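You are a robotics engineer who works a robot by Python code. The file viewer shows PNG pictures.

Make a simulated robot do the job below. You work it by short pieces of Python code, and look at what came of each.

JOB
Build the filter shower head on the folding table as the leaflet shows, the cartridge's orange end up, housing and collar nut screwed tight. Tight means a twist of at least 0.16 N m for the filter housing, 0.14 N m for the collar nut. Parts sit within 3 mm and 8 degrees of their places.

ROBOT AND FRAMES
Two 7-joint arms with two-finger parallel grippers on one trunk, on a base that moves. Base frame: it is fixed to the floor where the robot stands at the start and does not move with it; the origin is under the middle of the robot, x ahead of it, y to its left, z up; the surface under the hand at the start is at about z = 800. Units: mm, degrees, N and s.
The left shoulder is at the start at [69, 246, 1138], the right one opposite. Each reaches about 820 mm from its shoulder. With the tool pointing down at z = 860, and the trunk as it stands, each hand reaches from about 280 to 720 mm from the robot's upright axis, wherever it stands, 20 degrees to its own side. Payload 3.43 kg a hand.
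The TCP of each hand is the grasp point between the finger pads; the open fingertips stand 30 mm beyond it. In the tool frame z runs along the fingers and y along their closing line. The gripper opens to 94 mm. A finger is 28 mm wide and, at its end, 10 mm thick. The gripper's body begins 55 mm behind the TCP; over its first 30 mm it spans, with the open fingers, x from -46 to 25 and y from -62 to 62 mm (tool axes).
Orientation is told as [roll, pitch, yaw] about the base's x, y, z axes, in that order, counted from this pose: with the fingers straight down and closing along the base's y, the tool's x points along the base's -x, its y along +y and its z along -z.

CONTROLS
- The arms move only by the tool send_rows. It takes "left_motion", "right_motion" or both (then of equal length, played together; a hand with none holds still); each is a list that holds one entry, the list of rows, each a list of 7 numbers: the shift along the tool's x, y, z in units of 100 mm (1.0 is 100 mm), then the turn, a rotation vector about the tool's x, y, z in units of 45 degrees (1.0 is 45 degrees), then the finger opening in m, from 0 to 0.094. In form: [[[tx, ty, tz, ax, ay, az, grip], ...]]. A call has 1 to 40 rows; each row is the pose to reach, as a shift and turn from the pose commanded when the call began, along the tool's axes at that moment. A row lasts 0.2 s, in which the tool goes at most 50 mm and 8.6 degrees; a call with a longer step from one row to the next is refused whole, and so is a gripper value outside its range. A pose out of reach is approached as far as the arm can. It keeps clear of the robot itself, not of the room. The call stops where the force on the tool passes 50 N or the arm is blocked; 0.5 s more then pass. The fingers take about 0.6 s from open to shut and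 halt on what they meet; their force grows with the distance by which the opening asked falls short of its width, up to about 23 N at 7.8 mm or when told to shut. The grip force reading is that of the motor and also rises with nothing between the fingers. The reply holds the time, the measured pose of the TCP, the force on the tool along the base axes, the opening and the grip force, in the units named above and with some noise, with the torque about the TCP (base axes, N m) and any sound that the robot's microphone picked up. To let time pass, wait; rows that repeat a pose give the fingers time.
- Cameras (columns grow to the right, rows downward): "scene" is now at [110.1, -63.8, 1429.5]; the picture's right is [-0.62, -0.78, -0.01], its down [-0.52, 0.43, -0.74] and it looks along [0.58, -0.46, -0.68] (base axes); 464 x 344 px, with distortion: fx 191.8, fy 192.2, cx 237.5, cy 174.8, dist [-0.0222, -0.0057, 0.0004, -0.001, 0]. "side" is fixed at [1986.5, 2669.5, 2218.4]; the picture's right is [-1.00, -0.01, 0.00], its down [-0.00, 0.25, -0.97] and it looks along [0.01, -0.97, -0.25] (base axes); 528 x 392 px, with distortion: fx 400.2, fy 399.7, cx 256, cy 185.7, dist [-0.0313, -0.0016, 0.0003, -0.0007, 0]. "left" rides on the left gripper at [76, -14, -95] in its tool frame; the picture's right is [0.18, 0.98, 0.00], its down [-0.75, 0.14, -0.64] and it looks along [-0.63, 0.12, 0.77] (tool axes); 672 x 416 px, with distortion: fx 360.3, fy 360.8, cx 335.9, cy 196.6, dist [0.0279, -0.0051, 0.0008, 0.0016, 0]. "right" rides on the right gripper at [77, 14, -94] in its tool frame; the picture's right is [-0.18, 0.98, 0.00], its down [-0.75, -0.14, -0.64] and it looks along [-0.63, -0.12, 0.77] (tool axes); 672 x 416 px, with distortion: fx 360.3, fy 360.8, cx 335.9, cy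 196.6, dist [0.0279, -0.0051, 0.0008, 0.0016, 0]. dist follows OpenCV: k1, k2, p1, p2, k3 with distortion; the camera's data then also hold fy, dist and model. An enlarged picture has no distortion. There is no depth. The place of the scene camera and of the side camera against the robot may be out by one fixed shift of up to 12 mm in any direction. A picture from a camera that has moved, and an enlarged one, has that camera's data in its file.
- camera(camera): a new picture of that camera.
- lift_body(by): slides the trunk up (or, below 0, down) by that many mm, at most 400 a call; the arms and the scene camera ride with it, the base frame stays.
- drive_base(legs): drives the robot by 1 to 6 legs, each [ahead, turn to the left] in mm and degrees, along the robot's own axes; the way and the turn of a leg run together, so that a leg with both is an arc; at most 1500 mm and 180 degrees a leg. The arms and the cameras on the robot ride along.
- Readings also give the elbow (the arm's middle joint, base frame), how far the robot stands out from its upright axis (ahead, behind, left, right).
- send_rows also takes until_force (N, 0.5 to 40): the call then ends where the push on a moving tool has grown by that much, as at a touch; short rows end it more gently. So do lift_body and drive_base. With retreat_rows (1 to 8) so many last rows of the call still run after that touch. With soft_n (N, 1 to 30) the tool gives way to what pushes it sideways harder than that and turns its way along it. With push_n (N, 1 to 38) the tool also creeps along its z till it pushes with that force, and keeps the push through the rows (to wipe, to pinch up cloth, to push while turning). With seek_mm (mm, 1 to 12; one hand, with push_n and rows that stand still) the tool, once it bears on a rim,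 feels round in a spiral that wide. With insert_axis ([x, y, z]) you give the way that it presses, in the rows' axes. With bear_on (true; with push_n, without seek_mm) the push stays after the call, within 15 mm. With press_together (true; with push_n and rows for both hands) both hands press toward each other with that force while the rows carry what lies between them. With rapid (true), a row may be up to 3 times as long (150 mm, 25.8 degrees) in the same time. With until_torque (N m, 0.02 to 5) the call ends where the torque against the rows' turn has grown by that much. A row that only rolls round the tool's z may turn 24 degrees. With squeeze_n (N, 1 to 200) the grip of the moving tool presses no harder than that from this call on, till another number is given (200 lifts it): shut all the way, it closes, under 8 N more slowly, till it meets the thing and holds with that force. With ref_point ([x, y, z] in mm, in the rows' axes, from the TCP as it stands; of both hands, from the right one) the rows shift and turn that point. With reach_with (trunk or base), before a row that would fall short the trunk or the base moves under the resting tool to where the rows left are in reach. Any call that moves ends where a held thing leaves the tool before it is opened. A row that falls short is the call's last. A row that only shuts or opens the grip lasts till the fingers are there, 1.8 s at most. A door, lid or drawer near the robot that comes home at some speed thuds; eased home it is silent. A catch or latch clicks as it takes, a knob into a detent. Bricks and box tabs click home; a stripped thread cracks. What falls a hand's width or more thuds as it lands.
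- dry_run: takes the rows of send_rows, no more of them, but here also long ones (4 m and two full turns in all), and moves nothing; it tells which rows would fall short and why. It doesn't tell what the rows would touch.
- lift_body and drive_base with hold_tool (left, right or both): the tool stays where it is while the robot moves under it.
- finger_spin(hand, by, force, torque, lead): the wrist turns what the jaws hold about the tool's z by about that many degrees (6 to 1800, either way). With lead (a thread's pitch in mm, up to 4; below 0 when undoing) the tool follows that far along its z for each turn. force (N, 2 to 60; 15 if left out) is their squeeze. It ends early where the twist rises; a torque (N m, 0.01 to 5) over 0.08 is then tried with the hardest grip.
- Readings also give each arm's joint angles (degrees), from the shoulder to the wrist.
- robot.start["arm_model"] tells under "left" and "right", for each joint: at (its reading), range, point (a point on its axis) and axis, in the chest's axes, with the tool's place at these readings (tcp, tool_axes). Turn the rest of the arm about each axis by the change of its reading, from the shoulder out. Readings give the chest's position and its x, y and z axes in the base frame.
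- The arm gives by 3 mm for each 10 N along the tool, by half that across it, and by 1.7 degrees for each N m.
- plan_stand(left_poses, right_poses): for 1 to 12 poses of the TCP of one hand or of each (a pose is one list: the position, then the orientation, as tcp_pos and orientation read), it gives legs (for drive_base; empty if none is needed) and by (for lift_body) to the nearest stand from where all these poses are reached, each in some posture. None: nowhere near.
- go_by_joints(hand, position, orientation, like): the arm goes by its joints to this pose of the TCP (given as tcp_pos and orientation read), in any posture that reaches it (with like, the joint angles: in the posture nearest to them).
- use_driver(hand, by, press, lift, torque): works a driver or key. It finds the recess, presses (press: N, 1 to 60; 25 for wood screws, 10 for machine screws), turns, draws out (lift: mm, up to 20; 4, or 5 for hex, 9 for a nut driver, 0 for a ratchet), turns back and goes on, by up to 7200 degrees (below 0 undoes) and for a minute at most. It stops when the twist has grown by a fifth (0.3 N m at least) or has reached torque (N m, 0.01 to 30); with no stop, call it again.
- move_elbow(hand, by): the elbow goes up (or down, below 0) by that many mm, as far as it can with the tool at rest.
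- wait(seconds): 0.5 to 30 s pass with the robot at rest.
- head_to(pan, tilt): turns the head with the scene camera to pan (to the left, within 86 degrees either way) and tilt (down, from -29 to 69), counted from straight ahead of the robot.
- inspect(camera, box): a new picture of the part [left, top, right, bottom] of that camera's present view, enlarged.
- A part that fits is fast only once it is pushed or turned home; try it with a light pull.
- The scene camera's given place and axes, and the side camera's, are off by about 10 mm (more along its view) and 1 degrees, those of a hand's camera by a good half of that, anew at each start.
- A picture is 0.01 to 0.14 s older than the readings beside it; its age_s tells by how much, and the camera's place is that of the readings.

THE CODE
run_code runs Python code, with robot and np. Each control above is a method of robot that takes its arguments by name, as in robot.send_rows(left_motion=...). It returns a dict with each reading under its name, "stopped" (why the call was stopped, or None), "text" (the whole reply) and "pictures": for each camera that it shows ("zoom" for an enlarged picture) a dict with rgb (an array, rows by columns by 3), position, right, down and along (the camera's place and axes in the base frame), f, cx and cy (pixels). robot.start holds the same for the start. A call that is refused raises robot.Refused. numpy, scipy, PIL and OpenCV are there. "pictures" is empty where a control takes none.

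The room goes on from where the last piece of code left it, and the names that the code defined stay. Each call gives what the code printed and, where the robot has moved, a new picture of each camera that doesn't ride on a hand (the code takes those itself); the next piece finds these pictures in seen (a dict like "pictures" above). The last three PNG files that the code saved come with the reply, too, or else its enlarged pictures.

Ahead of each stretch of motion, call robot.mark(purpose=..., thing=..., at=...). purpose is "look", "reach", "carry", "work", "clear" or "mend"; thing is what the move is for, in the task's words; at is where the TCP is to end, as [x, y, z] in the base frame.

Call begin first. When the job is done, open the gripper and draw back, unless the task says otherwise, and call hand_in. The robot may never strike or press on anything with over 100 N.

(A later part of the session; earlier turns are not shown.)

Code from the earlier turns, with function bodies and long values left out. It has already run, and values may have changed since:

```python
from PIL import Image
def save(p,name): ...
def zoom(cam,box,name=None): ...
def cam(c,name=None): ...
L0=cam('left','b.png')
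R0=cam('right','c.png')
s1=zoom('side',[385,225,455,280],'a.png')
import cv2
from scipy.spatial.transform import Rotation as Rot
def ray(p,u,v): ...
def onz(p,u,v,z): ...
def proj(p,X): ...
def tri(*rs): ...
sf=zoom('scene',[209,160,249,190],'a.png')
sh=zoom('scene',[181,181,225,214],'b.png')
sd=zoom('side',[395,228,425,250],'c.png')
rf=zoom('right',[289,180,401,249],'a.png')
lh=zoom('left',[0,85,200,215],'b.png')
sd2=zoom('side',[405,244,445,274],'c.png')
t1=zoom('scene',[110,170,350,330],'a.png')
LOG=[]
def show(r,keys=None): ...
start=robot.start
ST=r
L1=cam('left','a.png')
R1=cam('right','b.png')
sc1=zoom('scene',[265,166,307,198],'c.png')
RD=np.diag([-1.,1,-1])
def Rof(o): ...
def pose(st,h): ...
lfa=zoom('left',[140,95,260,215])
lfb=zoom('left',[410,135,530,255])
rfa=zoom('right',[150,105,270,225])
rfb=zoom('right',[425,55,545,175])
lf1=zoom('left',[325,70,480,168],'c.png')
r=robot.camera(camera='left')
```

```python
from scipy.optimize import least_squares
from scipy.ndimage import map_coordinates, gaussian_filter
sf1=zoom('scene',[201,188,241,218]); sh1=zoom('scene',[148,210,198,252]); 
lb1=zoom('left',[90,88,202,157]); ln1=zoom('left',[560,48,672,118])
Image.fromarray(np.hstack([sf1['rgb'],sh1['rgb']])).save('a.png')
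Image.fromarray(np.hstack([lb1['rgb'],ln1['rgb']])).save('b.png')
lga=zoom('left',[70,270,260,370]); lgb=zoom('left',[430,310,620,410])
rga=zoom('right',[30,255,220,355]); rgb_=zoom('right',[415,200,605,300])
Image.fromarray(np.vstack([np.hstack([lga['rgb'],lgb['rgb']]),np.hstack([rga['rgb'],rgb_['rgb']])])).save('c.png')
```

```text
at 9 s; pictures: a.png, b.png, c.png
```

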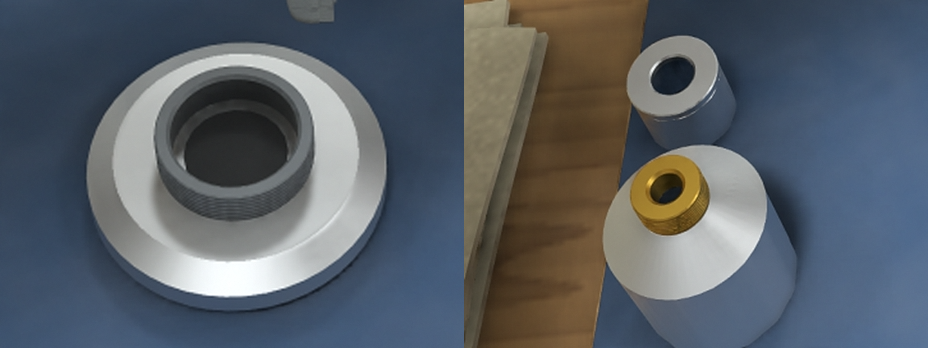

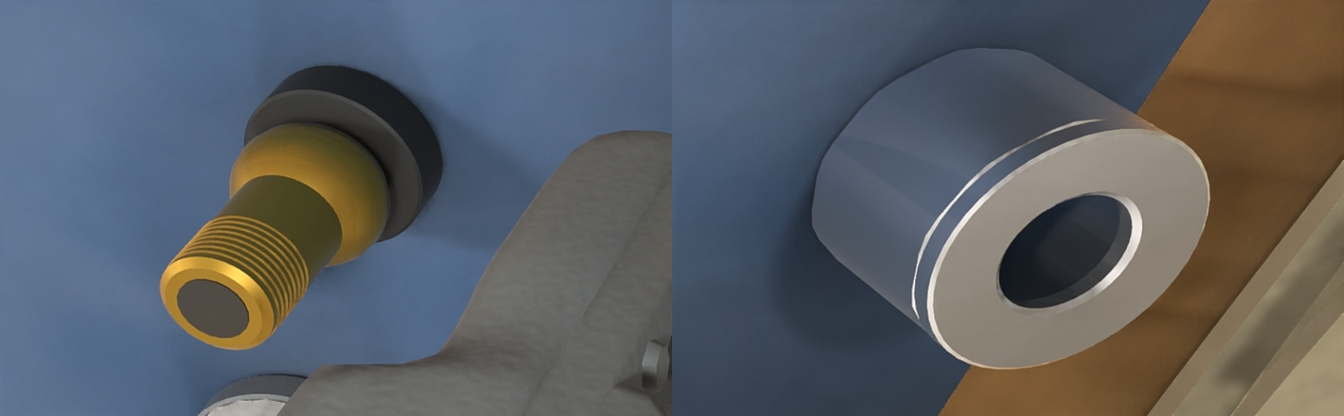

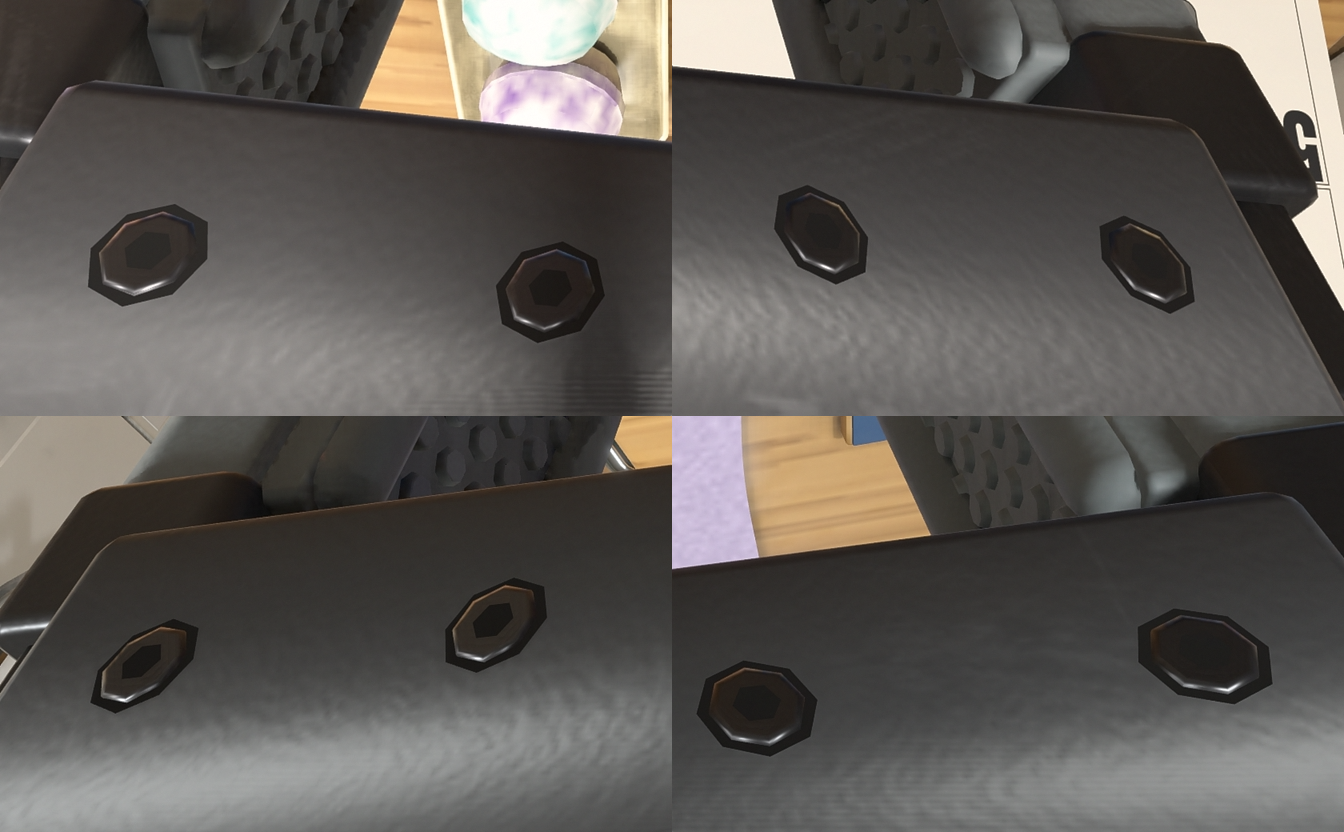

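```python
lib=r'''
def norm(p,uv):
    uv=np.atleast_2d(np.array(uv,float)); fx=p['f']; fy=p.get('fy',fx)
    if 'dist' in p:
        K=np.array([[fx,0,p['cx']],[0,fy,p['cy']],[0,0,1.]])
        return cv2.undistortPoints(uv[:,None,:],K,np.array(p['dist'],float)).reshape(-1,2)
    return np.stack([(uv[:,0]-p['cx'])/fx,(uv[:,1]-p['cy'])/fy],1)
def Rc(p):
    M=np.stack([p['right'],p['down'],p['along']],1); u,s,vt=np.linalg.svd(M); return u@vt
def onzs(p,uv,z):
    n=norm(p,uv); d=np.c_[n,np.ones(len(n))]@Rc(p).T; o=np.array(p['position'])
    return o+d*((z-o[2])/d[:,2])[:,None]
def circ(XY):
    A=np.c_[2*XY,np.ones(len(XY))]; s=np.linalg.lstsq(A,(XY**2).sum(1),rcond=None)[0]
    return s[:2],np.sqrt(s[2]+s[:2]@s[:2])
def edge(p,pts,z,arc=None,w=4,thr=4,n=90,c=None,r=None,tol=1.2):
    """edge pixels of a level circle; arc=(mid,half) deg, mid counted from the side facing the camera"""
    if c is None: c,r=circ(onzs(p,pts,z)[:,:2])
    img=gaussian_filter(p['rgb'].astype(float),(0.7,0.7,0)); H,W=img.shape[:2]
    for it,ww in enumerate((w,2.0)):
        a0=np.arctan2(p['position'][1]-c[1],p['position'][0]-c[0])
        a=a0+(np.linspace(0,2*np.pi,n,endpoint=False) if arc is None else np.radians(np.linspace(arc[0]-arc[1],arc[0]+arc[1],n)))
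        f=lambda a:proj(p,np.c_[c[0]+r*np.cos(a),c[1]+r*np.sin(a),np.full(len(a),z)])
        q=f(a); t=f(a+0.01)-f(a-0.01); t/=np.linalg.norm(t,axis=1)[:,None]; nn=np.c_[t[:,1],-t[:,0]]
        s=np.arange(-ww-.5,ww+.51,.25); out=[]
        for qi,ni,ti in zip(q,nn,t):
            if not(ww+2<qi[0]<W-ww-3 and ww+2<qi[1]<H-ww-3): continue
            prof=0
            for k in(-1,0,1):
                xy=qi+s[:,None]*ni+k*ti
                prof=prof+np.stack([map_coordinates(img[...,ch],[xy[:,1],xy[:,0]],order=1) for ch in range(3)],1)/3
            g=np.linalg.norm(prof[4:]-prof[:-4],axis=1); i=g.argmax()
            if g[i]<thr or i in(0,len(g)-1): continue
            out.append(qi+s[i+2]*ni)
        out=np.array(out); XY=onzs(p,out,z)[:,:2]
        px=np.linalg.norm(np.r_[c,z]-p['position'])/p['f']
        sol=least_squares(lambda x:np.linalg.norm(XY-x[:2],axis=1)-x[2],np.r_[c,r],loss='cauchy',f_scale=.7*px)
        c,r=sol.x[:2],sol.x[2]; keep=np.abs(sol.fun)<tol*1.3*px
    return out[keep],c,r
def overlay(p,sets,sc=1):
    im=cv2.resize(p['rgb'],None,fx=sc,fy=sc,interpolation=cv2.INTER_CUBIC).copy()
    cols=[(255,0,0),(0,255,0),(0,255,255),(255,0,255),(255,255,0),(0,90,255)]
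    for i,s in enumerate(sets):
        for q in s: cv2.circle(im,(int(round((q[0]+.5)*sc-.5)),int(round((q[1]+.5)*sc-.5))),1,cols[i%6],-1)
    return im
def sheet(ims,name,cols=2):
    h=max(i.shape[0] for i in ims); w=max(i.shape[1] for i in ims); rows=(len(ims)+cols-1)//cols
    S=np.zeros((rows*h,cols*w,3),np.uint8)
    for k,i in enumerate(ims): S[k//cols*h:k//cols*h+i.shape[0],k%cols*w:k%cols*w+i.shape[1]]=i
    Image.fromarray(S).save(name)
'''
exec(lib)
CO=[]  # (camera id, picture, object, circle, pixels)
def addc(cid,p,obj,name,pts,z,**k):
    e,c,r=edge(p,pts,z,**k); CO.append((cid,p,obj,name,e)); print(cid,obj,name,len(e),c,round(r,2))
addc('R',rf,'F','F_rim',[(123,240),(330,78),(541,220)],815,arc=(0,140))
addc('R',rf,'F','F_plat',[(160,255),(330,127),(504,245)],822,arc=(0,140))
addc('R',rf,'F','F_top',[(221,297),(333,217),(445,292),(335,373)],838)
addc('R',rf,'F','F_hole',[(259,262),(333,309),(405,260)],824,arc=(180,75))
addc('L',lf1,'F','F_rim',[(123,230),(350,24),(542,185),(320,399)],815)
addc('L',lf1,'F','F_plat',[(163,245),(350,76),(509,210),(325,379)],822)
addc('L',lf1,'F','F_top',[(231,275),(350,167),(456,255),(335,364)],838)
addc('L',lf1,'F','F_hole',[(262,248),(330,304),(408,232)],824,arc=(180,85))
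addc('S',sf1,'F','F_rim',[(87,168),(237,42),(387,165),(237,296)],815)
addc('S',sf1,'F','F_plat',[(112,157),(237,53),(359,155),(237,261)],822)
addc('S',sf1,'F','F_top',[(154,132),(234,66),(314,130),(235,198)],838)
addc('S',sf,'F','F_rim',[(113,177),(347,172),(232,253)],815,arc=(0,150))
addc('S',sf,'F','F_top',[(168,138),(229,98),(290,137),(229,178)],838)
addc('L',lh,'H','H_sh',[(114,165),(185,115),(348,245),(290,295)],880)
addc('L',lh,'H','H_top',[(119,255),(155,228),(223,281),(188,307)],908)
addc('L',lh,'H','H_bot',[(275,25),(345,31),(410,78),(436,135)],805,arc=(0,80),tol=3)
addc('S',sh1,'H','H_sh',[(139,238),(240,145),(303,205),(205,300)],880)
addc('S',sh1,'H','H_top',[(166,192),(205,155),(237,182),(195,219)],908)
addc('S',sh,'H','H_sh',[(150,180),(310,165),(230,232)],880,arc=(0,140))
addc('S',sh,'H','H_top',[(188,121),(222,96),(255,117),(222,144)],908)
addc('S',sh,'H','H_bot',[(180,300),(245,330),(321,275)],805,arc=(0,70),tol=3)
addc('L',ln1,'N','N_top',[(255,305),(460,129),(538,190),(325,368)],840)
addc('L',ln1,'N','N_bot',[(140,205),(205,90),(320,48)],805,arc=(0,80),tol=3)
addc('L',lh,'N','N_top',[(273,345),(310,316),(360,332),(310,389)],840)
addc('S',sh1,'N','N_top',[(163,82),(215,36),(255,68),(200,116)],840)
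addc('S',sh,'N','N_top',[(101,100),(146,65),(191,94),(146,130)],840)
addc('L',lb1,'B','B_dot',[(177,298),(203,278),(249,316),(225,338)],855)
addc('S',sc1,'B','B_dot',[(229,208),(242,198),(257,211),(244,222)],855,w=2)
def viewsheet(ps,name,cols=2): sheet([overlay(p,[o[4] for o in CO if o[1] is p]) for p in ps],name,cols)
viewsheet([rf,lf1,lh,ln1,lb1],'a.png'); viewsheet([sf,sf1,sh,sh1,sc1],'b.png',3)
```

```text
R F F_rim 87 [ 675.48 -462.51] 49.42
R F F_plat 88 [ 674.62 -462.34] 40.19
R F F_top 86 [ 672.15 -461.86] 25.43
R F F_hole 90 [ 672.75 -462.11] 16.93
L F F_rim 90 [ 697.07 -459.14] 50.57
L F F_plat 88 [ 696.55 -459.23] 41.15
L F F_top 86 [ 695.15 -459.49] 26.08
L F F_hole 90 [ 695.6  -459.41] 17.24
S F F_rim 90 [ 666.78 -452.01] 47.22
S F F_plat 88 [ 666.11 -451.93] 38.42
S F F_top 84 [ 664.39 -451.81] 24.25
S F F_rim 81 [ 660.74 -444.91] 47.19
S F F_top 78 [ 656.95 -442.74] 24.29
L H H_sh 78 [ 599.98 -258.87] 29.16
L H H_top 69 [ 599.75 -258.89] 12.23
L H H_bot 90 [ 611.39 -269.24] 30.32
S H H_sh 90 [ 575.45 -268.33] 28.16
S H H_top 79 [ 575.31 -268.96] 11.83
S H H_sh 89 [ 564.58 -254.12] 27.98
S H H_top 90 [ 563.81 -254.38] 11.36
S H H_bot 90 [ 579.   -259.41] 28.55
L N N_top 89 [ 685.49 -264.78] 19.05
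L N N_bot 88 [ 685.6  -264.72] 18.71
L N N_top 53 [ 691.58 -271.82] 19.2
S N N_top 90 [ 658.43 -268.78] 17.91
S N N_top 84 [ 652.26 -262.02] 17.67
L B B_dot 90 [ 645.1  -718.15] 5.3
S B B_dot 90 [ 613.48 -691.93] 4.82
at 9 s; pictures: a.png, b.png
```

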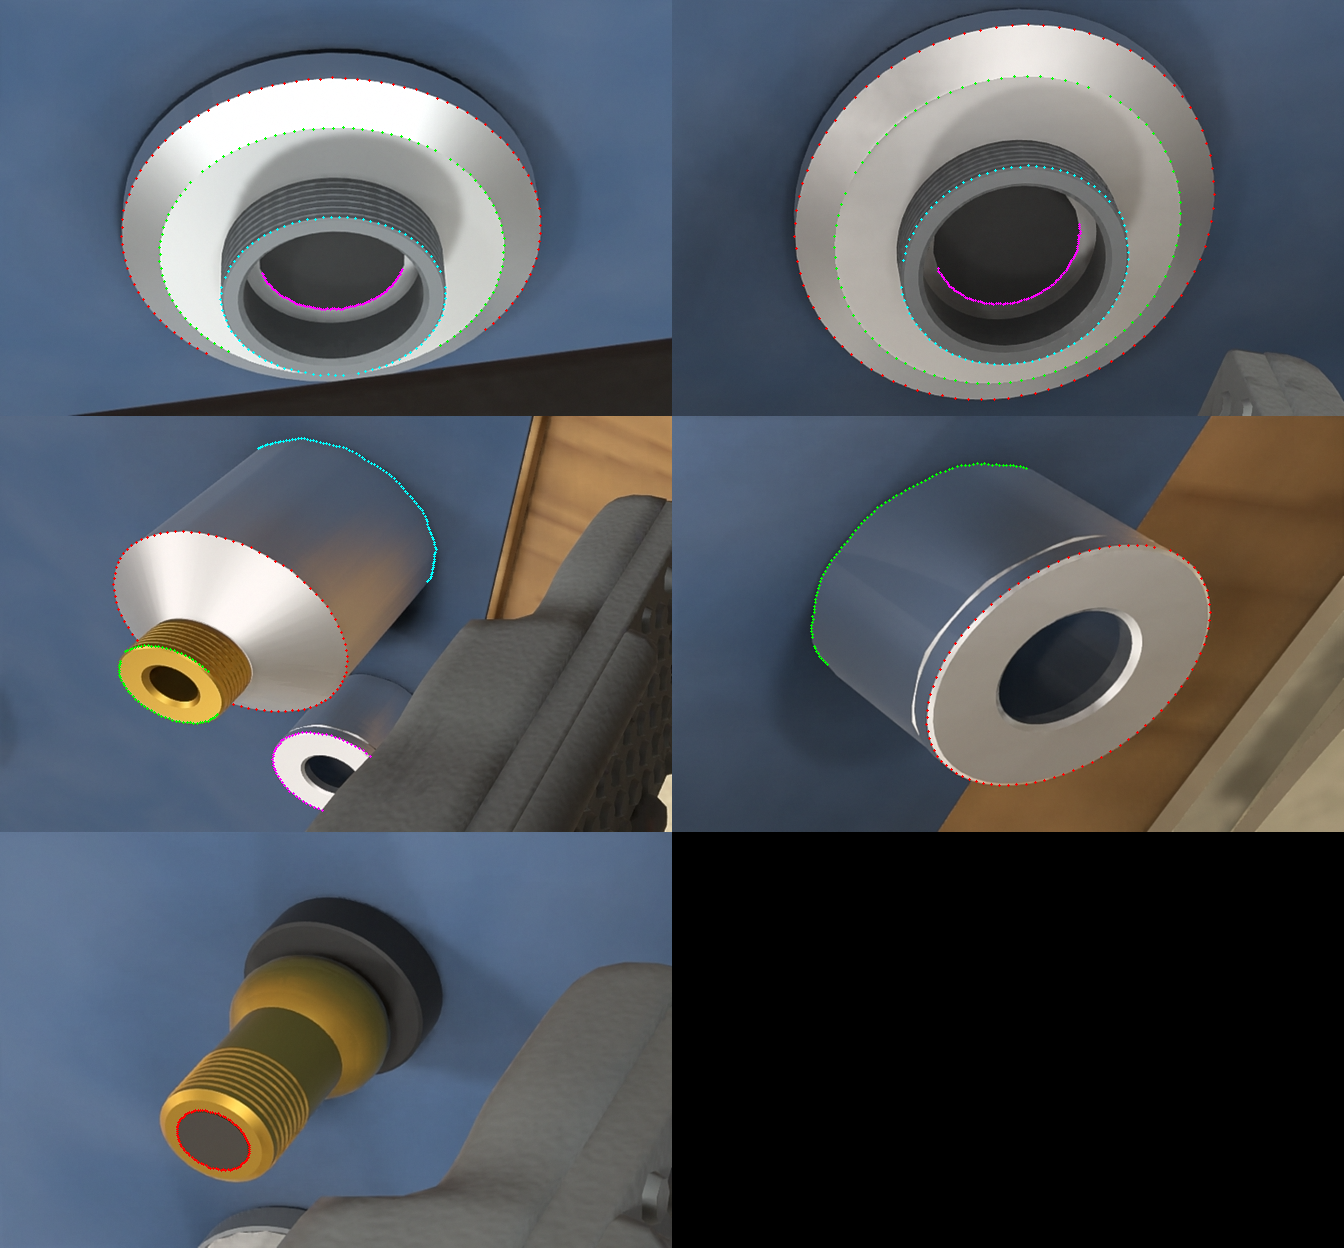

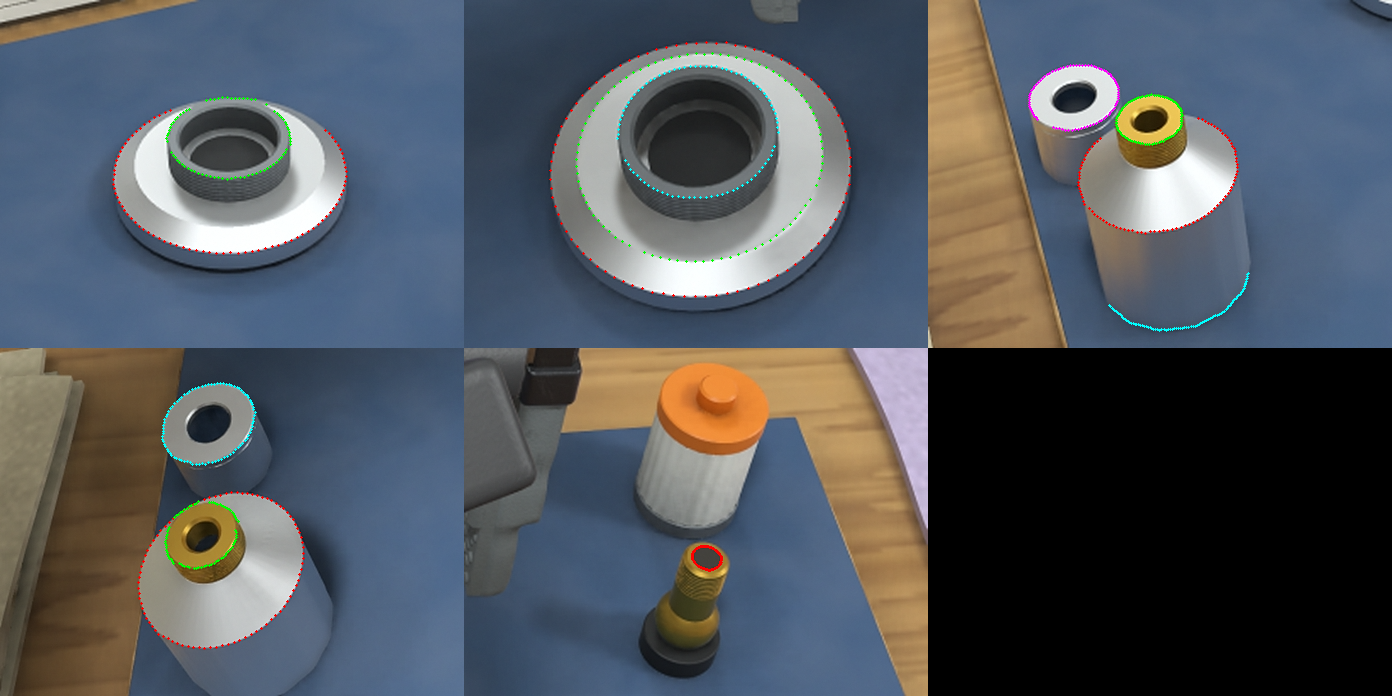

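```python
m1=zoom('scene',[306,240,346,270]); m2=zoom('scene',[138,255,178,285]); m4=zoom('scene',[151,165,191,195]); lm4=zoom('left',[480,190,592,259])
addc('S',sc1,'C','C_top',[(194,52),(243,15),(305,60),(255,96)],865)
addc('S',sc1,'C','C_nub',[(236,41),(253,26),(273,43),(255,57)],872,w=2)
addc('S',sc1,'C','C_bot',[(171,157),(222,191),(270,169)],805,arc=(0,70))
sheet([m1['rgb'],m2['rgb'],m4['rgb'],overlay(sc1,[o[4] for o in CO if o[1] is sc1])],'a.png'); save(lm4,'b.png')
def crop(p,u,v,h=20,s=10): return cv2.resize(p['rgb'][max(v-h,0):v+h,u-h:u+h],None,fx=s,fy=s,interpolation=cv2.INTER_CUBIC)
sheet([crop(R0,31,20),crop(R0,561,79),crop(L0,167,70)],'c.png',3)
```

```text
S C C_top 89 [ 665.12 -726.28] 18.79
S C C_nub 60 [ 665.06 -726.46] 6.38
S C C_bot 62 [ 667.46 -728.44] 18.54
at 9 s; pictures: a.png, b.png, c.png
```

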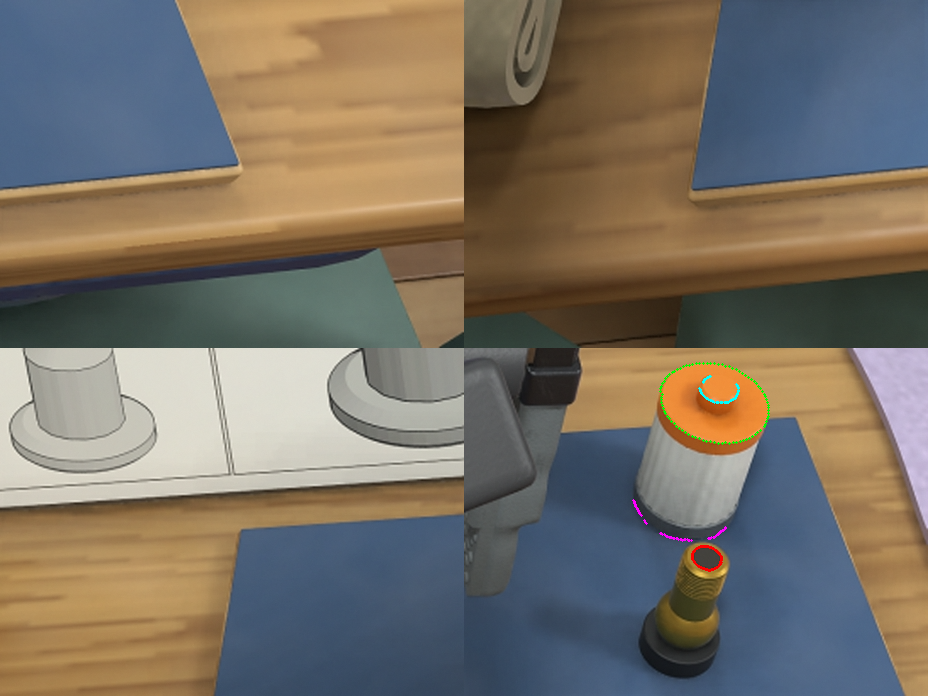

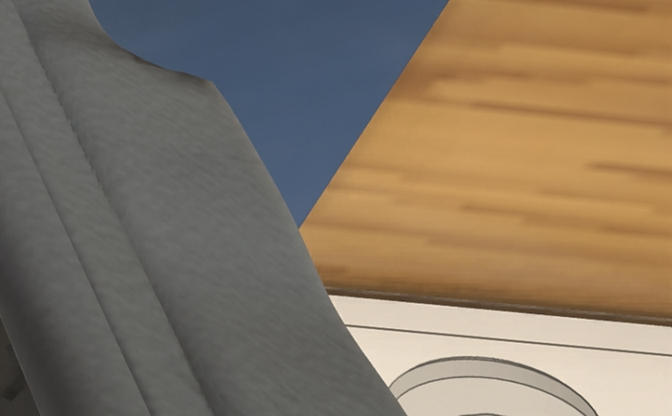

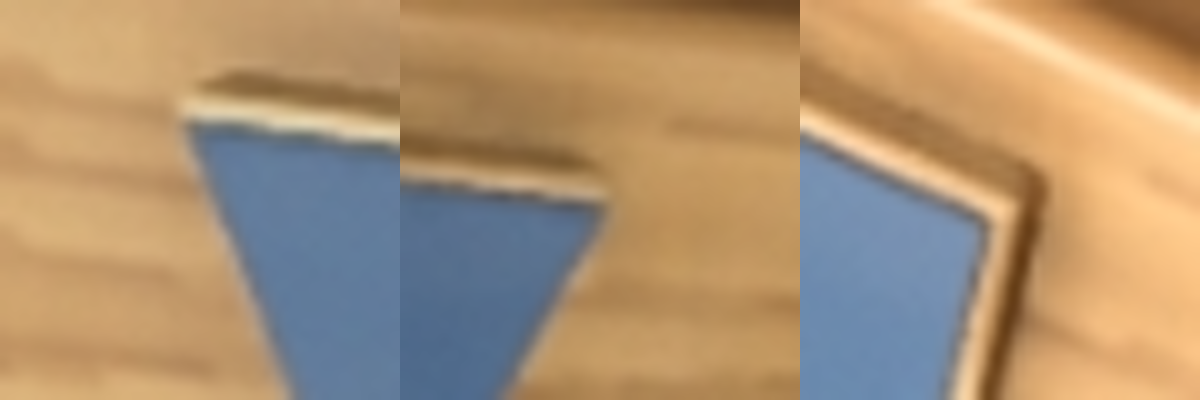

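```python
PO=[('R',R0,'M1',(29.2,12.0),.7),('R',R0,'M2',(561,79.4),.7),('L',L0,'M2',(165,72.3),.7),('R',rgb_,'M3',(182,30),1.5),
    ('S',m1,'M1',(238,163),2),('S',m2,'M2',(229,188),2),('S',m4,'M4',(241,182),2),('S',sc1,'M3',(332,69),2),
    ('S',t1,'M2',(170.5,123.5),1.5),('S',t1,'M1',(385.5,57),1.5),('S',t1,'M4',(144.5,20),1.5),
    ('D',s1,'M4',(111,260.5),2),('D',s1,'M2',(451,300),2),('D',s1,'M3',(101,93),2),('D',s1,'M1',(393,122),2),
    ('D',sd2,('F','F_top'),(133,80),1.5),('D',sd2,('H','H_top'),(406,120),1.5),('D',sd2,('N','N_top'),(268,200),1.5),
    ('D',sd,('B','B_dot'),(272,161),1.5),('D',sd,('C','C_nub'),(153,121),1.5),('D',sd,('C','C_top'),(152,131),2)]
GO=[('L',lfa,'tip',(1,-1),(386,65)),('L',lfa,'tip',(-1,-1),(392,268)),('L',lfb,'tip',(1,1),(283,62)),('L',lfb,'tip',(-1,1),(205,235)),
    ('R',rfa,'tip',(1,-1),(315,41)),('R',rfa,'tip',(-1,-1),(403,235)),('R',rfb,'tip',(1,1),(232,59)),('R',rfb,'tip',(-1,1),(225,290)),
    ('L',lga,'scr',(1,-1),(148,255)),('L',lga,'scr',(0,-1),(551,292)),('L',lgb,'scr',(0,1),(149,234)),('L',lgb,'scr',(1,1),(475,264)),
    ('R',rga,'scr',(1,-1),(145,250)),('R',rga,'scr',(0,-1),(496,209)),('R',rgb_,'scr',(0,1),(85,292)),('R',rgb_,'scr',(1,1),(532,240))]
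# nominal mounts (tool frame)
def mount(st,h,p):
    t,R=pose(st,h); return R.T@(p['position']-t),R.T@Rc(p)
MT={'L':(np.array([76,-14,-95.3]),Rot.from_matrix([mount(start,'left',L0)[1],mount(ST,'left',L1)[1]]).mean().as_matrix()),
    'R':(np.array([77.3,14.2,-94.]),Rot.from_matrix([mount(start,'right',R0)[1],mount(ST,'right',R1)[1]]).mean().as_matrix())}
V={'dL':np.zeros(6),'dR':np.zeros(6),'dS':np.zeros(6),'dD':np.zeros(6),'shift':np.zeros(3),'zm':np.array([808.]),
   'tip':np.array([13.,47,29]),'scr':np.array([23.,-65,20,38]),
   'F':np.array([675,-458.]),'H':np.array([585,-260.]),'N':np.array([665,-265.]),'B':np.array([620,-700.]),'C':np.array([675,-735.]),
   'M1':np.array([360,-700.]),'M2':np.array([530,-195.]),'M3':np.array([690,-800.]),'M4':np.array([855,-305.])}
for k,v in dict(F_rim=(48,815),F_plat=(39,822),F_top=(24.5,838),F_hole=(16.5,822),H_sh=(28.5,880),H_top=(12,908),H_bot=(28.5,808),N_top=(18,840),N_bot=(18,808),B_dot=(5,855),C_top=(19,865),C_nub=(6,872),C_bot=(19,808)).items(): V[k]=np.array(v,float)
ba=r'''
def vkey(p): return 'v'+str(tuple(np.round(p['position'],1)))
def campose(cid,p,V=None):
    V=V or globals()['V']
    d=V['d'+cid]; R=Rc(p); o=np.array(p['position'])+R@d[:3]
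    R=R@Rot.from_rotvec(np.radians(d[3:])).as_matrix()
    if cid in 'SD': o=o+V['shift']
    e=V.get(vkey(p))
    if e is not None: o=o+e[:3]; R=Rot.from_rotvec(np.radians(e[3:])).as_matrix()@R
    return o,R
def cal(cid,p):
    o,R=campose(cid,p); q=dict(p); q.update(position=o,right=R[:,0],down=R[:,1],along=R[:,2]); return q
def toolcam(cid,p,V=None):
    V=V or globals()['V']
    d=V['d'+cid]; t,R=MT[cid]; o=t+R@d[:3]; R=R@Rot.from_rotvec(np.radians(d[3:])).as_matrix()
    q=dict(p); q.update(position=o,right=R[:,0],down=R[:,1],along=R[:,2]); return q
EXTRA=[]
def solve(verbose=True):
    for o in CO+PO: V.setdefault(vkey(o[1]),np.zeros(6))
    keys=list(V); idx={}; n=0
    for k in keys: idx[k]=slice(n,n+len(V[k])); n+=len(V[k])
    x0=np.concatenate([V[k] for k in keys])
    Cn=[np.c_[norm(o[1],o[4][::3]),np.ones(len(o[4][::3]))] for o in CO]
    Pn=[norm(o[1],o[3])[0] for o in PO]; Gn=[norm(o[1],o[4])[0] for o in GO]
    views={vkey(o[1]):(o[0],o[1]) for o in CO+PO}
    ck=[vkey(o[1]) for o in CO]; pk=[vkey(o[1]) for o in PO]
    def res(x,parts=False):
        W={k:x[idx[k]] for k in keys}; cp={k:campose(c,p,W) for k,(c,p) in views.items()}
        A=[];B=[];G=[];Pr=[]
        for (cid,p,obj,name,e),nn,k in zip(CO,Cn,ck):
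            o,R=cp[k]; d=nn@R.T; r,z=W[name]; s=(z-o[2])/d[:,2]; XY=o[:2]+d[:,:2]*s[:,None]
            A.append((np.linalg.norm(XY-W[obj],axis=1)-r)/(0.8 if name.endswith('bot') else 0.35)/(1.5 if cid=='S' else 1))
        for (cid,p,name,uv,sg),nn,k in zip(PO,Pn,pk):
            o,R=cp[k]; X=np.r_[W[name[0]],W[name[1]][1]] if isinstance(name,tuple) else (np.r_[W[name],W['zm']] if len(W[name])==2 else W[name])
            c=R.T@(X-o); B.append((c[:2]/c[2]-nn)*p['f']/sg)
        tc={c:(MT[c][0]+MT[c][1]@W['d'+c][:3],MT[c][1]@Rot.from_rotvec(np.radians(W['d'+c][3:])).as_matrix()) for c in 'LR'}
        for (cid,p,kind,sg,uv),nn in zip(GO,Gn):
            t=W[kind]; X=np.array([sg[0]*t[0],sg[1]*t[1],t[2]]) if kind=='tip' else np.array([t[0],sg[1]*t[2+sg[0]],t[1]])
            o,R=tc[cid]; c=R.T@(X-o); G.append((c[:2]/c[2]-nn)*p['f']/(3 if kind=='tip' else 1.5))
        for c,st,sr in(('L',5,.6),('R',5,.6),('S',10,1),('D',10,1)): Pr.append(W['d'+c]/np.r_[[st]*3,[sr]*3])
        Pr.append(W['shift']/7); Pr.append((W['tip']-[13.5,47,29.5])/[2,.4,1]); Pr.append((W['scr']-[23,-65,20,38])/10)
        for k in keys:
            if k[0]=='v':
                far=k in views and views[k][1]['position'][1]>-420 and views[k][1]['position'][0]<390
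                Pr.append(W[k]/np.r_[[1.5 if far else .6]*3,[.15 if far else .07]*3])
            if k.endswith('_bot'): Pr.append([(W[k][1]-W['zm'][0])/.3])
        for f in EXTRA: Pr.append(np.atleast_1d(f(W)))
        if parts: return A,B,G,Pr
        return np.concatenate(A+B+G+Pr)
    s=least_squares(res,x0,loss='soft_l1',f_scale=2,x_scale='jac',max_nfev=25)
    for k in keys: V[k]=s.x[idx[k]].copy()
    sd_=np.sqrt(np.diag(np.linalg.pinv(s.jac.T@s.jac)))
    if verbose:
        for k in keys: print(k.replace('np.float64',''),V[k],'+-',sd_[idx[k]])
        A,B,G,Pr=res(s.x,True)
        print('rms circ',np.array([np.sqrt(np.mean(a**2)) for a in A])); print('pts',np.array([np.linalg.norm(b) for b in B])); print('grip',np.array([np.linalg.norm(b) for b in G]))
'''
exec(ba)
import time; t=time.time(); solve(); print(time.time()-t)
```

```text
dL [ 1.6  -7.49 -1.28  0.76  0.02  0.34] +- [0.38 1.79 2.33 0.15 0.13 0.11]
dR [0.7  5.22 2.98 0.06 0.23 0.19] +- [0.39 1.78 2.31 0.16 0.15 0.08]
dS [ -0.08  -1.71 -13.64   0.12   0.04  -0.21] +- [5.47 5.56 6.24 0.16 0.18 0.16]
dD [-3.71  0.78 20.53 -0.03  0.02  0.22] +- [ 9.24  8.63 12.34  0.18  0.17  0.32]
shift [ 1.12 -0.68  3.74] +- [5.28 5.22 5.96]
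zm [809.74] +- [3.11]
tip [13.87 47.68 34.17] +- [0.26 0.55 2.83]
scr [ 27.54 -62.23  20.69  37.56] +- [1.19 2.75 0.46 0.82]
F [ 674.64 -455.93] +- [2.17 0.8 ]
H [ 586.54 -264.03] +- [1.95 0.99]
N [ 664.9  -267.18] +- [2.12 1.05]
B [ 621.38 -703.93] +- [2.22 1.36]
C [ 674.85 -739.32] +- [2.49 1.54]
M1 [ 362.52 -700.21] +- [1.91 1.46]
M2 [ 524.61 -194.95] +- [1.92 1.2 ]
M3 [ 701.64 -811.53] +- [2.41 1.64]
M4 [ 859.74 -301.89] +- [2.76 1.44]
F_rim [ 48.75 817.31] +- [0.18 3.12]
F_plat [ 39.76 823.36] +- [0.15 3.12]
F_top [ 25.32 836.91] +- [0.1  3.09]
F_hole [ 16.89 823.37] +- [0.14 3.13]
H_sh [ 29.51 869.84] +- [0.12 3.01]
H_top [ 12.23 898.47] +- [0.07 2.97]
H_bot [ 28.73 809.96] +- [0.31 3.11]
N_top [ 18.44 842.8 ] +- [0.08 3.06]
N_bot [ 18.54 809.64] +- [0.32 3.12]
B_dot [  5.03 859.02] +- [0.06 3.31]
C_top [ 19.51 869.45] +- [0.13 3.22]
C_nub [ 21.74 851.72] +- [24.32 26.36]
C_bot [ 18.02 809.85] +- [0.74 3.12]
v((325.1), (-408.9), (1185.9)) [-1.59  1.54 -1.99  0.24  0.15  0.21] +- [1.39 1.14 1.09 0.13 0.14 0.15]
v((504.9), (-493.6), (1149.4)) [-5.26  0.13 -1.22  0.08  0.25 -0.1 ] +- [1.64 0.56 0.84 0.08 0.14 0.09]
v((298.2), (-356.0), (1418.8)) [ 0.17 -0.25  4.49 -0.19 -0.09  0.08] +- [1.35 1.35 2.29 0.14 0.12 0.12]
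v((110.1), (-63.8), (1429.5)) [ 2.55 -1.17  2.93 -0.12 -0.11 -0.09] +- [1.69 1.45 2.09 0.13 0.13 0.12]
v((385.2), (-59.1), (1150.7)) [-3.54 -1.58  0.87 -0.08  0.16 -0.11] +- [1.69 1.43 1.11 0.12 0.14 0.14]
v((327.6), (-799.1), (1185.8)) [-0.38  1.24 -0.41  0.09  0.08  0.09] +- [0.64 0.98 0.64 0.09 0.08 0.09]
v((1986.5), (2669.5), (2218.4)) [ 0.04 -0.12 -0.02  0.02 -0.02 -0.03] +- [0.6  0.6  0.6  0.07 0.07 0.07]
rms circ [0.38 0.39 0.41 0.2  0.67 0.52 0.41 0.23 0.36 0.35 0.53 0.41 0.63 0.54
 0.5  0.41 0.53 1.01 0.5  0.75 0.41 0.49 0.3  1.04 0.6  0.7  0.23 0.28
 0.32 8.1  0.36]
pts [ 1.12  2.39  1.38  1.99  1.08  1.47  0.18  7.84  0.76  1.76  0.79  1.64
  0.51  2.58  1.57  2.71  2.01  2.8   1.05 21.59  7.22]
grip [ 2.48  1.73  3.36  2.95  5.36  5.45  2.33  1.78  3.48  1.53 16.32 18.19
  2.38  0.72  1.23  2.16]
2.1178948879241943
at 9 s; pictures: none, as the robot has not moved
```

```python
for p,uv,P_,uv2 in [(lga,(148,255),L1,(112,333)),(lga,(551,292),L1,(226,343)),(lgb,(149,234),L1,(472,366)),(lgb,(475,264),L1,(564,376)),(rga,(145,250),R1,(71,317)),(rga,(496,209),R1,(171,304)),(rgb_,(85,292),R1,(438,273)),(rgb_,(532,240),R1,(566,259))]:
    print(norm(p,uv)[0]*360,norm(P_,uv2)[0]*360)
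def cr(q): 
    d=lambda i,j:np.linalg.norm(q[i]-q[j]); return d(0,2)*d(1,3)/d(1,2)/d(0,3)
print(cr([norm(o[1],o[4])[0] for o in GO[8:12]]),cr([norm(o[1],o[4])[0] for o in GO[12:16]]))
for o in GO[8:]:
    q=toolcam(o[0],o[1]); oo,d=ray(q,*o[4]); print(o[0],oo+d*(25-oo[0])/d[0])
for o in GO[:8]:
    q=toolcam(o[0],o[1]); oo,d=ray(q,*o[4]); print(o[0],oo+d*(30-oo[2])/d[2])
```

```text
[-221.48  135.09] [-221.42  134.38]
[-109.17  145.4 ] [-109.25  145.07]
[133.76 167.68] [134.28 167.05]
[223.68 175.96] [223.49 175.63]
[-261.31  118.72] [-261.42  118.31]
[-163.92  107.35] [-163.82  106.36]
[102.09  76.16] [101.48  75.84]
[225.67  61.79] [226.66  61.33]
1.0933995040514937 1.0928892752367587
L [ 25.   -38.51 -60.78]
L [ 25.   -21.11 -60.9 ]
L [ 25.    20.91 -61.18]
L [ 25.    38.22 -61.3 ]
R [ 25.   -40.72 -60.33]
R [ 25.   -22.62 -60.36]
R [ 25.    21.09 -60.42]
R [ 25.    38.96 -60.46]
L [ 15.98 -45.84  30.  ]
L [-10.59 -45.95  30.  ]
L [15.32 46.77 30.  ]
L [-10.89  46.85  30.  ]
R [ 16.75 -46.97  30.  ]
R [ -9.97 -47.25  30.  ]
R [16.43 46.22 30.  ]
R [-10.81  46.    30.  ]
at 9 s; pictures: none, as the robot has not moved
```

```python
CO=[o for o in CO if o[3]!='C_nub']
PO.append(('S',sc1,('C','C_nub'),(254.5,41.5),1.5))
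EXTRA=[lambda W:(W['C_nub'][0]-6.3)/.1]
V['C_nub']=np.array([6.3,875.])
ba=ba.replace('max_nfev=25','max_nfev=80').replace('EXTRA=[]\n','')
exec(ba); solve(False); solve()
```

```text
dL [ 1.48 -6.39 -2.46  0.31 -0.18 -0.03] +- [0.23 0.7  1.38 0.12 0.09 0.07]
dR [ 1.24  7.58  3.17 -0.13  0.47  0.07] +- [0.27 0.71 1.34 0.13 0.11 0.06]
dS [ -3.12  -6.14 -17.44   0.75   0.31  -0.8 ] +- [5.25 5.42 5.99 0.14 0.16 0.14]
dD [-7.57  3.37  4.73  0.24 -0.06  0.63] +- [9.4  8.29 8.36 0.14 0.15 0.26]
shift [4.09 0.64 4.37] +- [5.24 4.93 5.97]
zm [809.73] +- [1.78]
tip [13.55 47.02 29.56] +- [0.18 0.37 0.97]
scr [ 23.87 -62.69  21.32  38.9 ] +- [0.64 1.24 0.29 0.53]
F [ 683.42 -458.24] +- [1.17 0.66]
H [ 595.32 -265.62] +- [1.07 0.83]
N [ 673.48 -268.44] +- [1.18 0.85]
B [ 631.97 -707.99] +- [1.21 1.11]
C [ 690.61 -748.15] +- [1.34 1.16]
M1 [ 371.55 -706.83] +- [1.08 1.15]
M2 [ 532.9  -196.47] +- [1.11 1.  ]
M3 [ 710.43 -814.31] +- [1.51 1.17]
M4 [ 871.43 -303.43] +- [1.83 1.19]
F_rim [ 49.01 821.55] +- [0.14 1.79]
F_plat [ 39.95 827.64] +- [0.12 1.79]
F_top [ 25.48 841.16] +- [0.08 1.76]
F_hole [ 16.86 827.91] +- [0.13 1.8 ]
H_sh [ 29.86 869.7 ] +- [0.1  1.69]
H_top [ 12.42 898.48] +- [0.06 1.65]
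H_bot [ 29.23 809.88] +- [0.29 1.79]
N_top [ 18.5  843.95] +- [0.07 1.73]
N_bot [ 18.2  809.75] +- [0.3  1.79]
B_dot [  5.09 863.09] +- [0.06 1.96]
C_top [ 19.98 867.43] +- [0.12 1.88]
C_nub [  6.3  874.31] +- [0.1  1.96]
C_bot [ 19.75 809.69] +- [0.68 1.8 ]
v((325.1), (-408.9), (1185.9)) [ 1.25 -0.12 -0.08 -0.   -0.04  0.04] +- [0.83 0.94 0.81 0.1  0.11 0.11]
v((504.9), (-493.6), (1149.4)) [-0.05  0.28  0.01 -0.02 -0.01  0.01] +- [0.54 0.55 0.54 0.06 0.06 0.06]
v((298.2), (-356.0), (1418.8)) [ 0.03 -0.17  0.32 -0.05 -0.02 -0.05] +- [1.27 1.32 1.25 0.12 0.11 0.11]
v((110.1), (-63.8), (1429.5)) [-0.01  0.28 -0.03  0.03  0.    0.06] +- [1.27 1.32 1.25 0.12 0.11 0.11]
v((385.2), (-59.1), (1150.7)) [-0.96 -0.91 -0.08  0.09  0.14 -0.03] +- [1.03 1.22 0.96 0.11 0.11 0.12]
v((327.6), (-799.1), (1185.8)) [-0.02 -0.12 -0.02 -0.01  0.   -0.01] +- [0.58 0.58 0.58 0.07 0.07 0.07]
v((1986.5), (2669.5), (2218.4)) [ 0.03 -0.01 -0.02 -0.   -0.   -0.  ] +- [0.6  0.6  0.6  0.07 0.07 0.07]
rms circ [0.18 0.17 0.27 0.18 0.14 0.15 0.18 0.2  0.19 0.22 0.34 0.23 0.66 0.29
 0.4  0.3  0.2  0.57 0.27 0.61 0.19 0.16 0.16 0.39 0.27 0.45 0.18 0.2
 0.31 0.22]
pts [0.39 0.5  0.47 0.18 0.12 0.34 0.16 0.36 0.31 1.   0.76 0.67 0.45 0.84
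 1.16 0.18 0.52 0.69 0.37 0.25 0.25 0.27]
grip [0.29 0.1  0.43 0.86 0.3  0.47 0.31 0.96 0.16 0.2  0.22 0.11 0.17 0.15
 0.37 0.27]
at 9 s; pictures: none, as the robot has not moved
```

```python
mv=r'''
from scipy.interpolate import BSpline
def upd(r):
    global ST
    if 'left_tcp_pos' in r and 'right_tcp_pos' in r: ST=r
    else: ST={**ST,**r}
    LOG.append(r); return r
def brief(r,hs=('left','right')):
    print('stopped:',r.get('stopped'),'| clock',r.get('clock'))
    known=('tcp_pos','orientation','wrist_force','torque','opening','finger_force','joint angles')
    for h in hs: print(h,*[f"{k}={r.get(h+'_'+k)}" for k in known])
    for l in r['text'].split('\n'):
        k=l.split(':')[0]
        if not(any(k==h+'_'+q for h in('left','right') for q in known+('elbow',)) or k in('clock','trunk travel left (down, up)','robot x, y, heading','stands out','chest position','chest axes','head pan, tilt')): print('  >',l)
def curve(P,rad):
    """polyline with rounded corners, densely sampled"""
    P=[np.array(p,float) for p in P]; out=[P[0]]
    for i in range(1,len(P)-1):
        a,b,c=P[i-1],P[i],P[i+1]; la,lc=np.linalg.norm(b-a),np.linalg.norm(c-b)
        rr=rad[i-1] if hasattr(rad,'__len__') else rad
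        p0=b+(a-b)/la*min(rr,la*(1 if i==1 else .5)); p2=b+(c-b)/lc*min(rr,lc*(1 if i==len(P)-2 else .5))
        for t in np.linspace(0,1,30): out.append((1-t)**2*p0+2*t*(1-t)*b+t*t*p2)
    out.append(P[-1]); out=np.array(out); s=np.r_[0,np.cumsum(np.linalg.norm(np.diff(out,axis=0),axis=1))]
    return out,s
def ease(t,a=.3):
    t=np.clip(t,0,1); v=1/(1-a)
    return np.where(t<a,v*t*t/(2*a),np.where(t>1-a,1-v*(1-t)**2/(2*a),v*(t-a/2)))
def plan(h,pts,n,dyaw=0,grip=None,g0=None,rad=40,level=True,turn=(0,1),gspan=(0,1),span=(0,1),a=.3,ta=.2,tilt=None):
    """world poses along a rounded path; dyaw about the vertical; level: end with the tool upright"""
    p0,R0_=pose(ST,h); C,s=curve([p0]+list(pts),rad); t=np.arange(1,n+1)/n
    u=ease((t-span[0])/(span[1]-span[0]),a)*s[-1]; P=np.stack([np.interp(u,s,C[:,k]) for k in range(3)],1)
    w=ease((t-turn[0])/(turn[1]-turn[0]),ta)
    Rl=Rof([0,0,ST[h+'_orientation'][2]]) if level else R0_
    if tilt is not None: Rl=Rl@Rot.from_rotvec(np.radians(tilt)).as_matrix()
    fix=Rot.from_matrix(R0_.T@Rl).as_rotvec()
    g0=GR[h] if g0 is None else g0; grip=g0 if grip is None else grip
    g=g0+(grip-g0)*np.clip((t-gspan[0])/(gspan[1]-gspan[0]),0,1)
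    return [(P[i],Rot.from_euler('z',dyaw*w[i],degrees=True).as_matrix()@R0_@Rot.from_rotvec(fix*w[i]).as_matrix(),g[i]) for i in range(n)]
def rows(h,W):
    p0,R0_=pose(ST,h); out=[]; prev=np.zeros(3)
    for p,R,g in W:
        rv=Rot.from_matrix(R0_.T@R).as_rotvec(); an=np.linalg.norm(rv)
        if an>1e-6:
            alt=rv*(1-2*np.pi/an)
            if np.linalg.norm(alt-prev)<np.linalg.norm(rv-prev): rv=alt
        prev=rv
        out.append([float(x) for x in np.r_[R0_.T@(p-p0)/100,np.degrees(rv)/45,g/1000]])
    return [out]
def go(left=None,right=None,dry=False,**k):
    kw={}
    if left: kw['left_motion']=rows('left',left)
    if right: kw['right_motion']=rows('right',right)
    if dry: r=robot.dry_run(**kw); print(r['text']); return r
    r=upd(robot.send_rows(**kw,**k))
    if left: GR['left']=left[-1][2]
    if right: GR['right']=right[-1][2]
    brief(r,[h for h,w in(('left',left),('right',right)) if w]); return r
def mark(purpose,thing,at): robot.mark(purpose=purpose,thing=thing,at=[round(float(x),1) for x in at])
def wrap(a): return (a+180)%360-180
def fk(h,q,st=None):
    st=st or ST; m=robot.start['arm_model'][h]; T=np.eye(4)
    for i in range(7):
        ax=np.array(m['axis'][i]); ax=ax/np.linalg.norm(ax); pt=np.array(m['point'][i]); R=Rot.from_rotvec(ax*np.radians(q[i]-m['at'][i])).as_matrix()
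        A=np.eye(4);A[:3,:3]=R;A[:3,3]=pt-R@pt; T=T@A
    p=T[:3,:3]@np.array(m['tcp'])+T[:3,3]; R=T[:3,:3]@np.array(m['tool_axes']).T
    Cx=np.array(st['chest axes']).T
    return np.array(st['chest position'])+Cx@p,Cx@R
def ik(h,p,R,q0):
    rg=np.array(robot.start['arm_model'][h]['range'],float); rg[6]=[-500,500]; q0=np.array(q0,float)
    def f(q):
        a,B=fk(h,q); return np.r_[a-p,np.degrees(Rot.from_matrix(B.T@R).as_rotvec())*3,(q-q0)[:6]*.01]
    s=least_squares(f,q0,bounds=(rg[:,0],rg[:,1])); return s.x,np.linalg.norm(s.fun[:6])
'''
exec(mv); GR={'left':94.,'right':94.}
for h in('left','right'): print(fk(h,ST[h+'_joint angles'])[0],ST[h+'_tcp_pos'])
for p,y in [(np.r_[V['H'],960],0),(np.r_[V['H'],858],0),(np.r_[V['F'],970],0),(np.r_[V['F'],880],0),(np.r_[V['N'],850],0),(np.r_[V['F'],1020],0)]:
    print(p,ik('left',p,Rof([0,0,y]),ST['left_joint angles']))
for p,y in [(np.r_[V['C'],930],-20),(np.r_[V['C'],860],-20),(np.r_[V['F'],920],-20),(np.r_[V['F'],990],-20),(np.r_[V['B'],870],-20)]:
    print(p,ik('right',p,Rof([0,0,y]),ST['right_joint angles']))
WR=plan('right',[np.r_[V['C'],1010],np.r_[V['C'],930]],20,grip=70,rad=90)
WL=plan('left',[np.r_[V['H'],1030],np.r_[V['H'],960]],20,dyaw=20.6,rad=70)
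go(WL,WR,dry=True)
go(None,plan('right',[np.r_[V['C'],1010],np.r_[V['C'],860]],20,grip=70,rad=90),dry=True)
```

```text
[ 594.28 -512.04 1045.46] [581.7, -506.5, 1054.2]
[ 409.51 -844.75 1082.92] [395.9, -840.1, 1091.8]
[ 595.32 -265.62  960.  ] (array([ 139.4 ,   49.29,   42.05,  131.68,   86.67,   77.88, -116.13]), np.float64(0.0037911923848293065))
[ 595.32 -265.62  858.  ] (array([ 125.96,   42.6 ,   35.67,  128.91,   77.4 ,   61.65, -103.5 ]), np.float64(0.004174508623585154))
[ 683.42 -458.24  970.  ] (array([ 119.43,   12.9 ,   56.19,   84.35,   99.02,   82.22, -126.23]), np.float64(0.0005201704618002696))
[ 683.42 -458.24  880.  ] (array([ 109.85,   11.05,   53.25,   83.01,   95.39,   72.74, -120.51]), np.float64(0.0009061952175322697))
[ 673.48 -268.44  850.  ] (array([ 120.42,   41.64,   38.17,  113.28,   83.53,   63.27, -118.59]), np.float64(0.003317454589284508))
[ 683.42 -458.24 1020.  ] (array([ 124.23,   13.11,   57.57,   82.95,  100.83,   88.21, -130.37]), np.float64(0.00022264413398789343))
[ 690.61 -748.15  930.  ] (array([121.62,  -9.93, -13.1 ,  62.75,  38.45, -70.97,  11.24]), np.float64(0.004473574005078789))
[ 690.61 -748.15  860.  ] (array([112.94,  -9.93, -13.99,  59.87,  37.96, -64.12,   8.51]), np.float64(0.0046679615103304576))
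[ 683.42 -458.24  920.  ] (array([131.13, -23.  ,  22.21,  73.74,  12.83, -61.98,  50.  ]), np.float64(0.0037845547477603726))
[ 683.42 -458.24  990.  ] (array([139.74, -23.  ,  22.14,  73.47,  21.35, -71.18,  49.87]), np.float64(0.0035976621875726225))
[ 631.97 -707.99  870.  ] (array([126.71, -14.93, -10.28,  84.78,  38.4 , -51.67,   0.9 ]), np.float64(0.0013385108986478456))
every row is in reach
every row is in reach
at 9 s; pictures: scene, side
```

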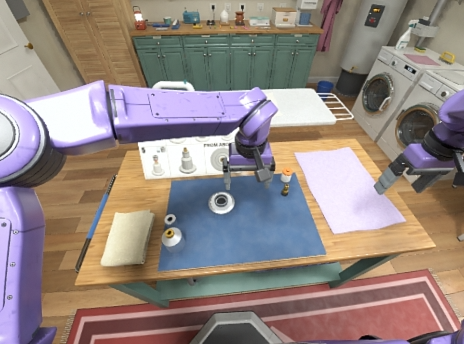

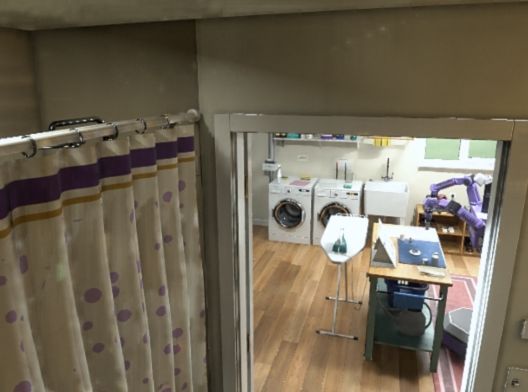

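```python
WR=plan('right',[np.r_[V['C'],1010],np.r_[V['C'],930]],28,grip=70,rad=90)
WL=plan('left',[np.r_[V['H'],1030],np.r_[V['H'],960]],28,dyaw=200.6,rad=70,ta=.14)
d=go(WL,WR,dry=True)
if 'every row is in reach' in d['text']:
    mark('reach','filter cartridge',np.r_[V['C'],930])
    r=go(WL,WR)
    L2=cam('left','a.png'); R2=cam('right','b.png')
    for h,P_ in (('left',L2),('right',R2)): print(mount(ST,h,P_)[0])
    print(ST['chest position'],ST['robot x, y, heading'])
```

```text
every row is in reach
stopped: None | clock 15.6
left tcp_pos=[594.3, -266.5, 958.9] orientation=[0.1, 0.0, -180.0] wrist_force=[0.2, 0.1, 0.5] torque=[0.02, 0.0, 0.02] opening=94.1 finger_force=0.1 joint angles=[146.7, 37.8, 31.5, 128.5, 100.9, 64.9, 61.7]
right tcp_pos=[690.1, -748.5, 927.9] orientation=[-0.2, 0.2, -20.7] wrist_force=[0.9, -0.9, -0.4] torque=[-0.01, 0.0, -0.03] opening=70.0 finger_force=0.1 joint angles=[116.2, -10.3, -16.1, 55.5, 42.0, -75.0, 13.5]
  > left joints allow a turn about the tool's z of: [230.0, -140.0]
  > right joints allow a turn about the tool's z of: [160.0, -220.0]
[ 77.2  -14.93 -96.33]
[ 78.53  14.81 -94.68]
[164.8, -300.2, 1142.3] [167.9, -296.6, -20.6]
at 16 s; pictures: scene, side, a.png, b.png
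```

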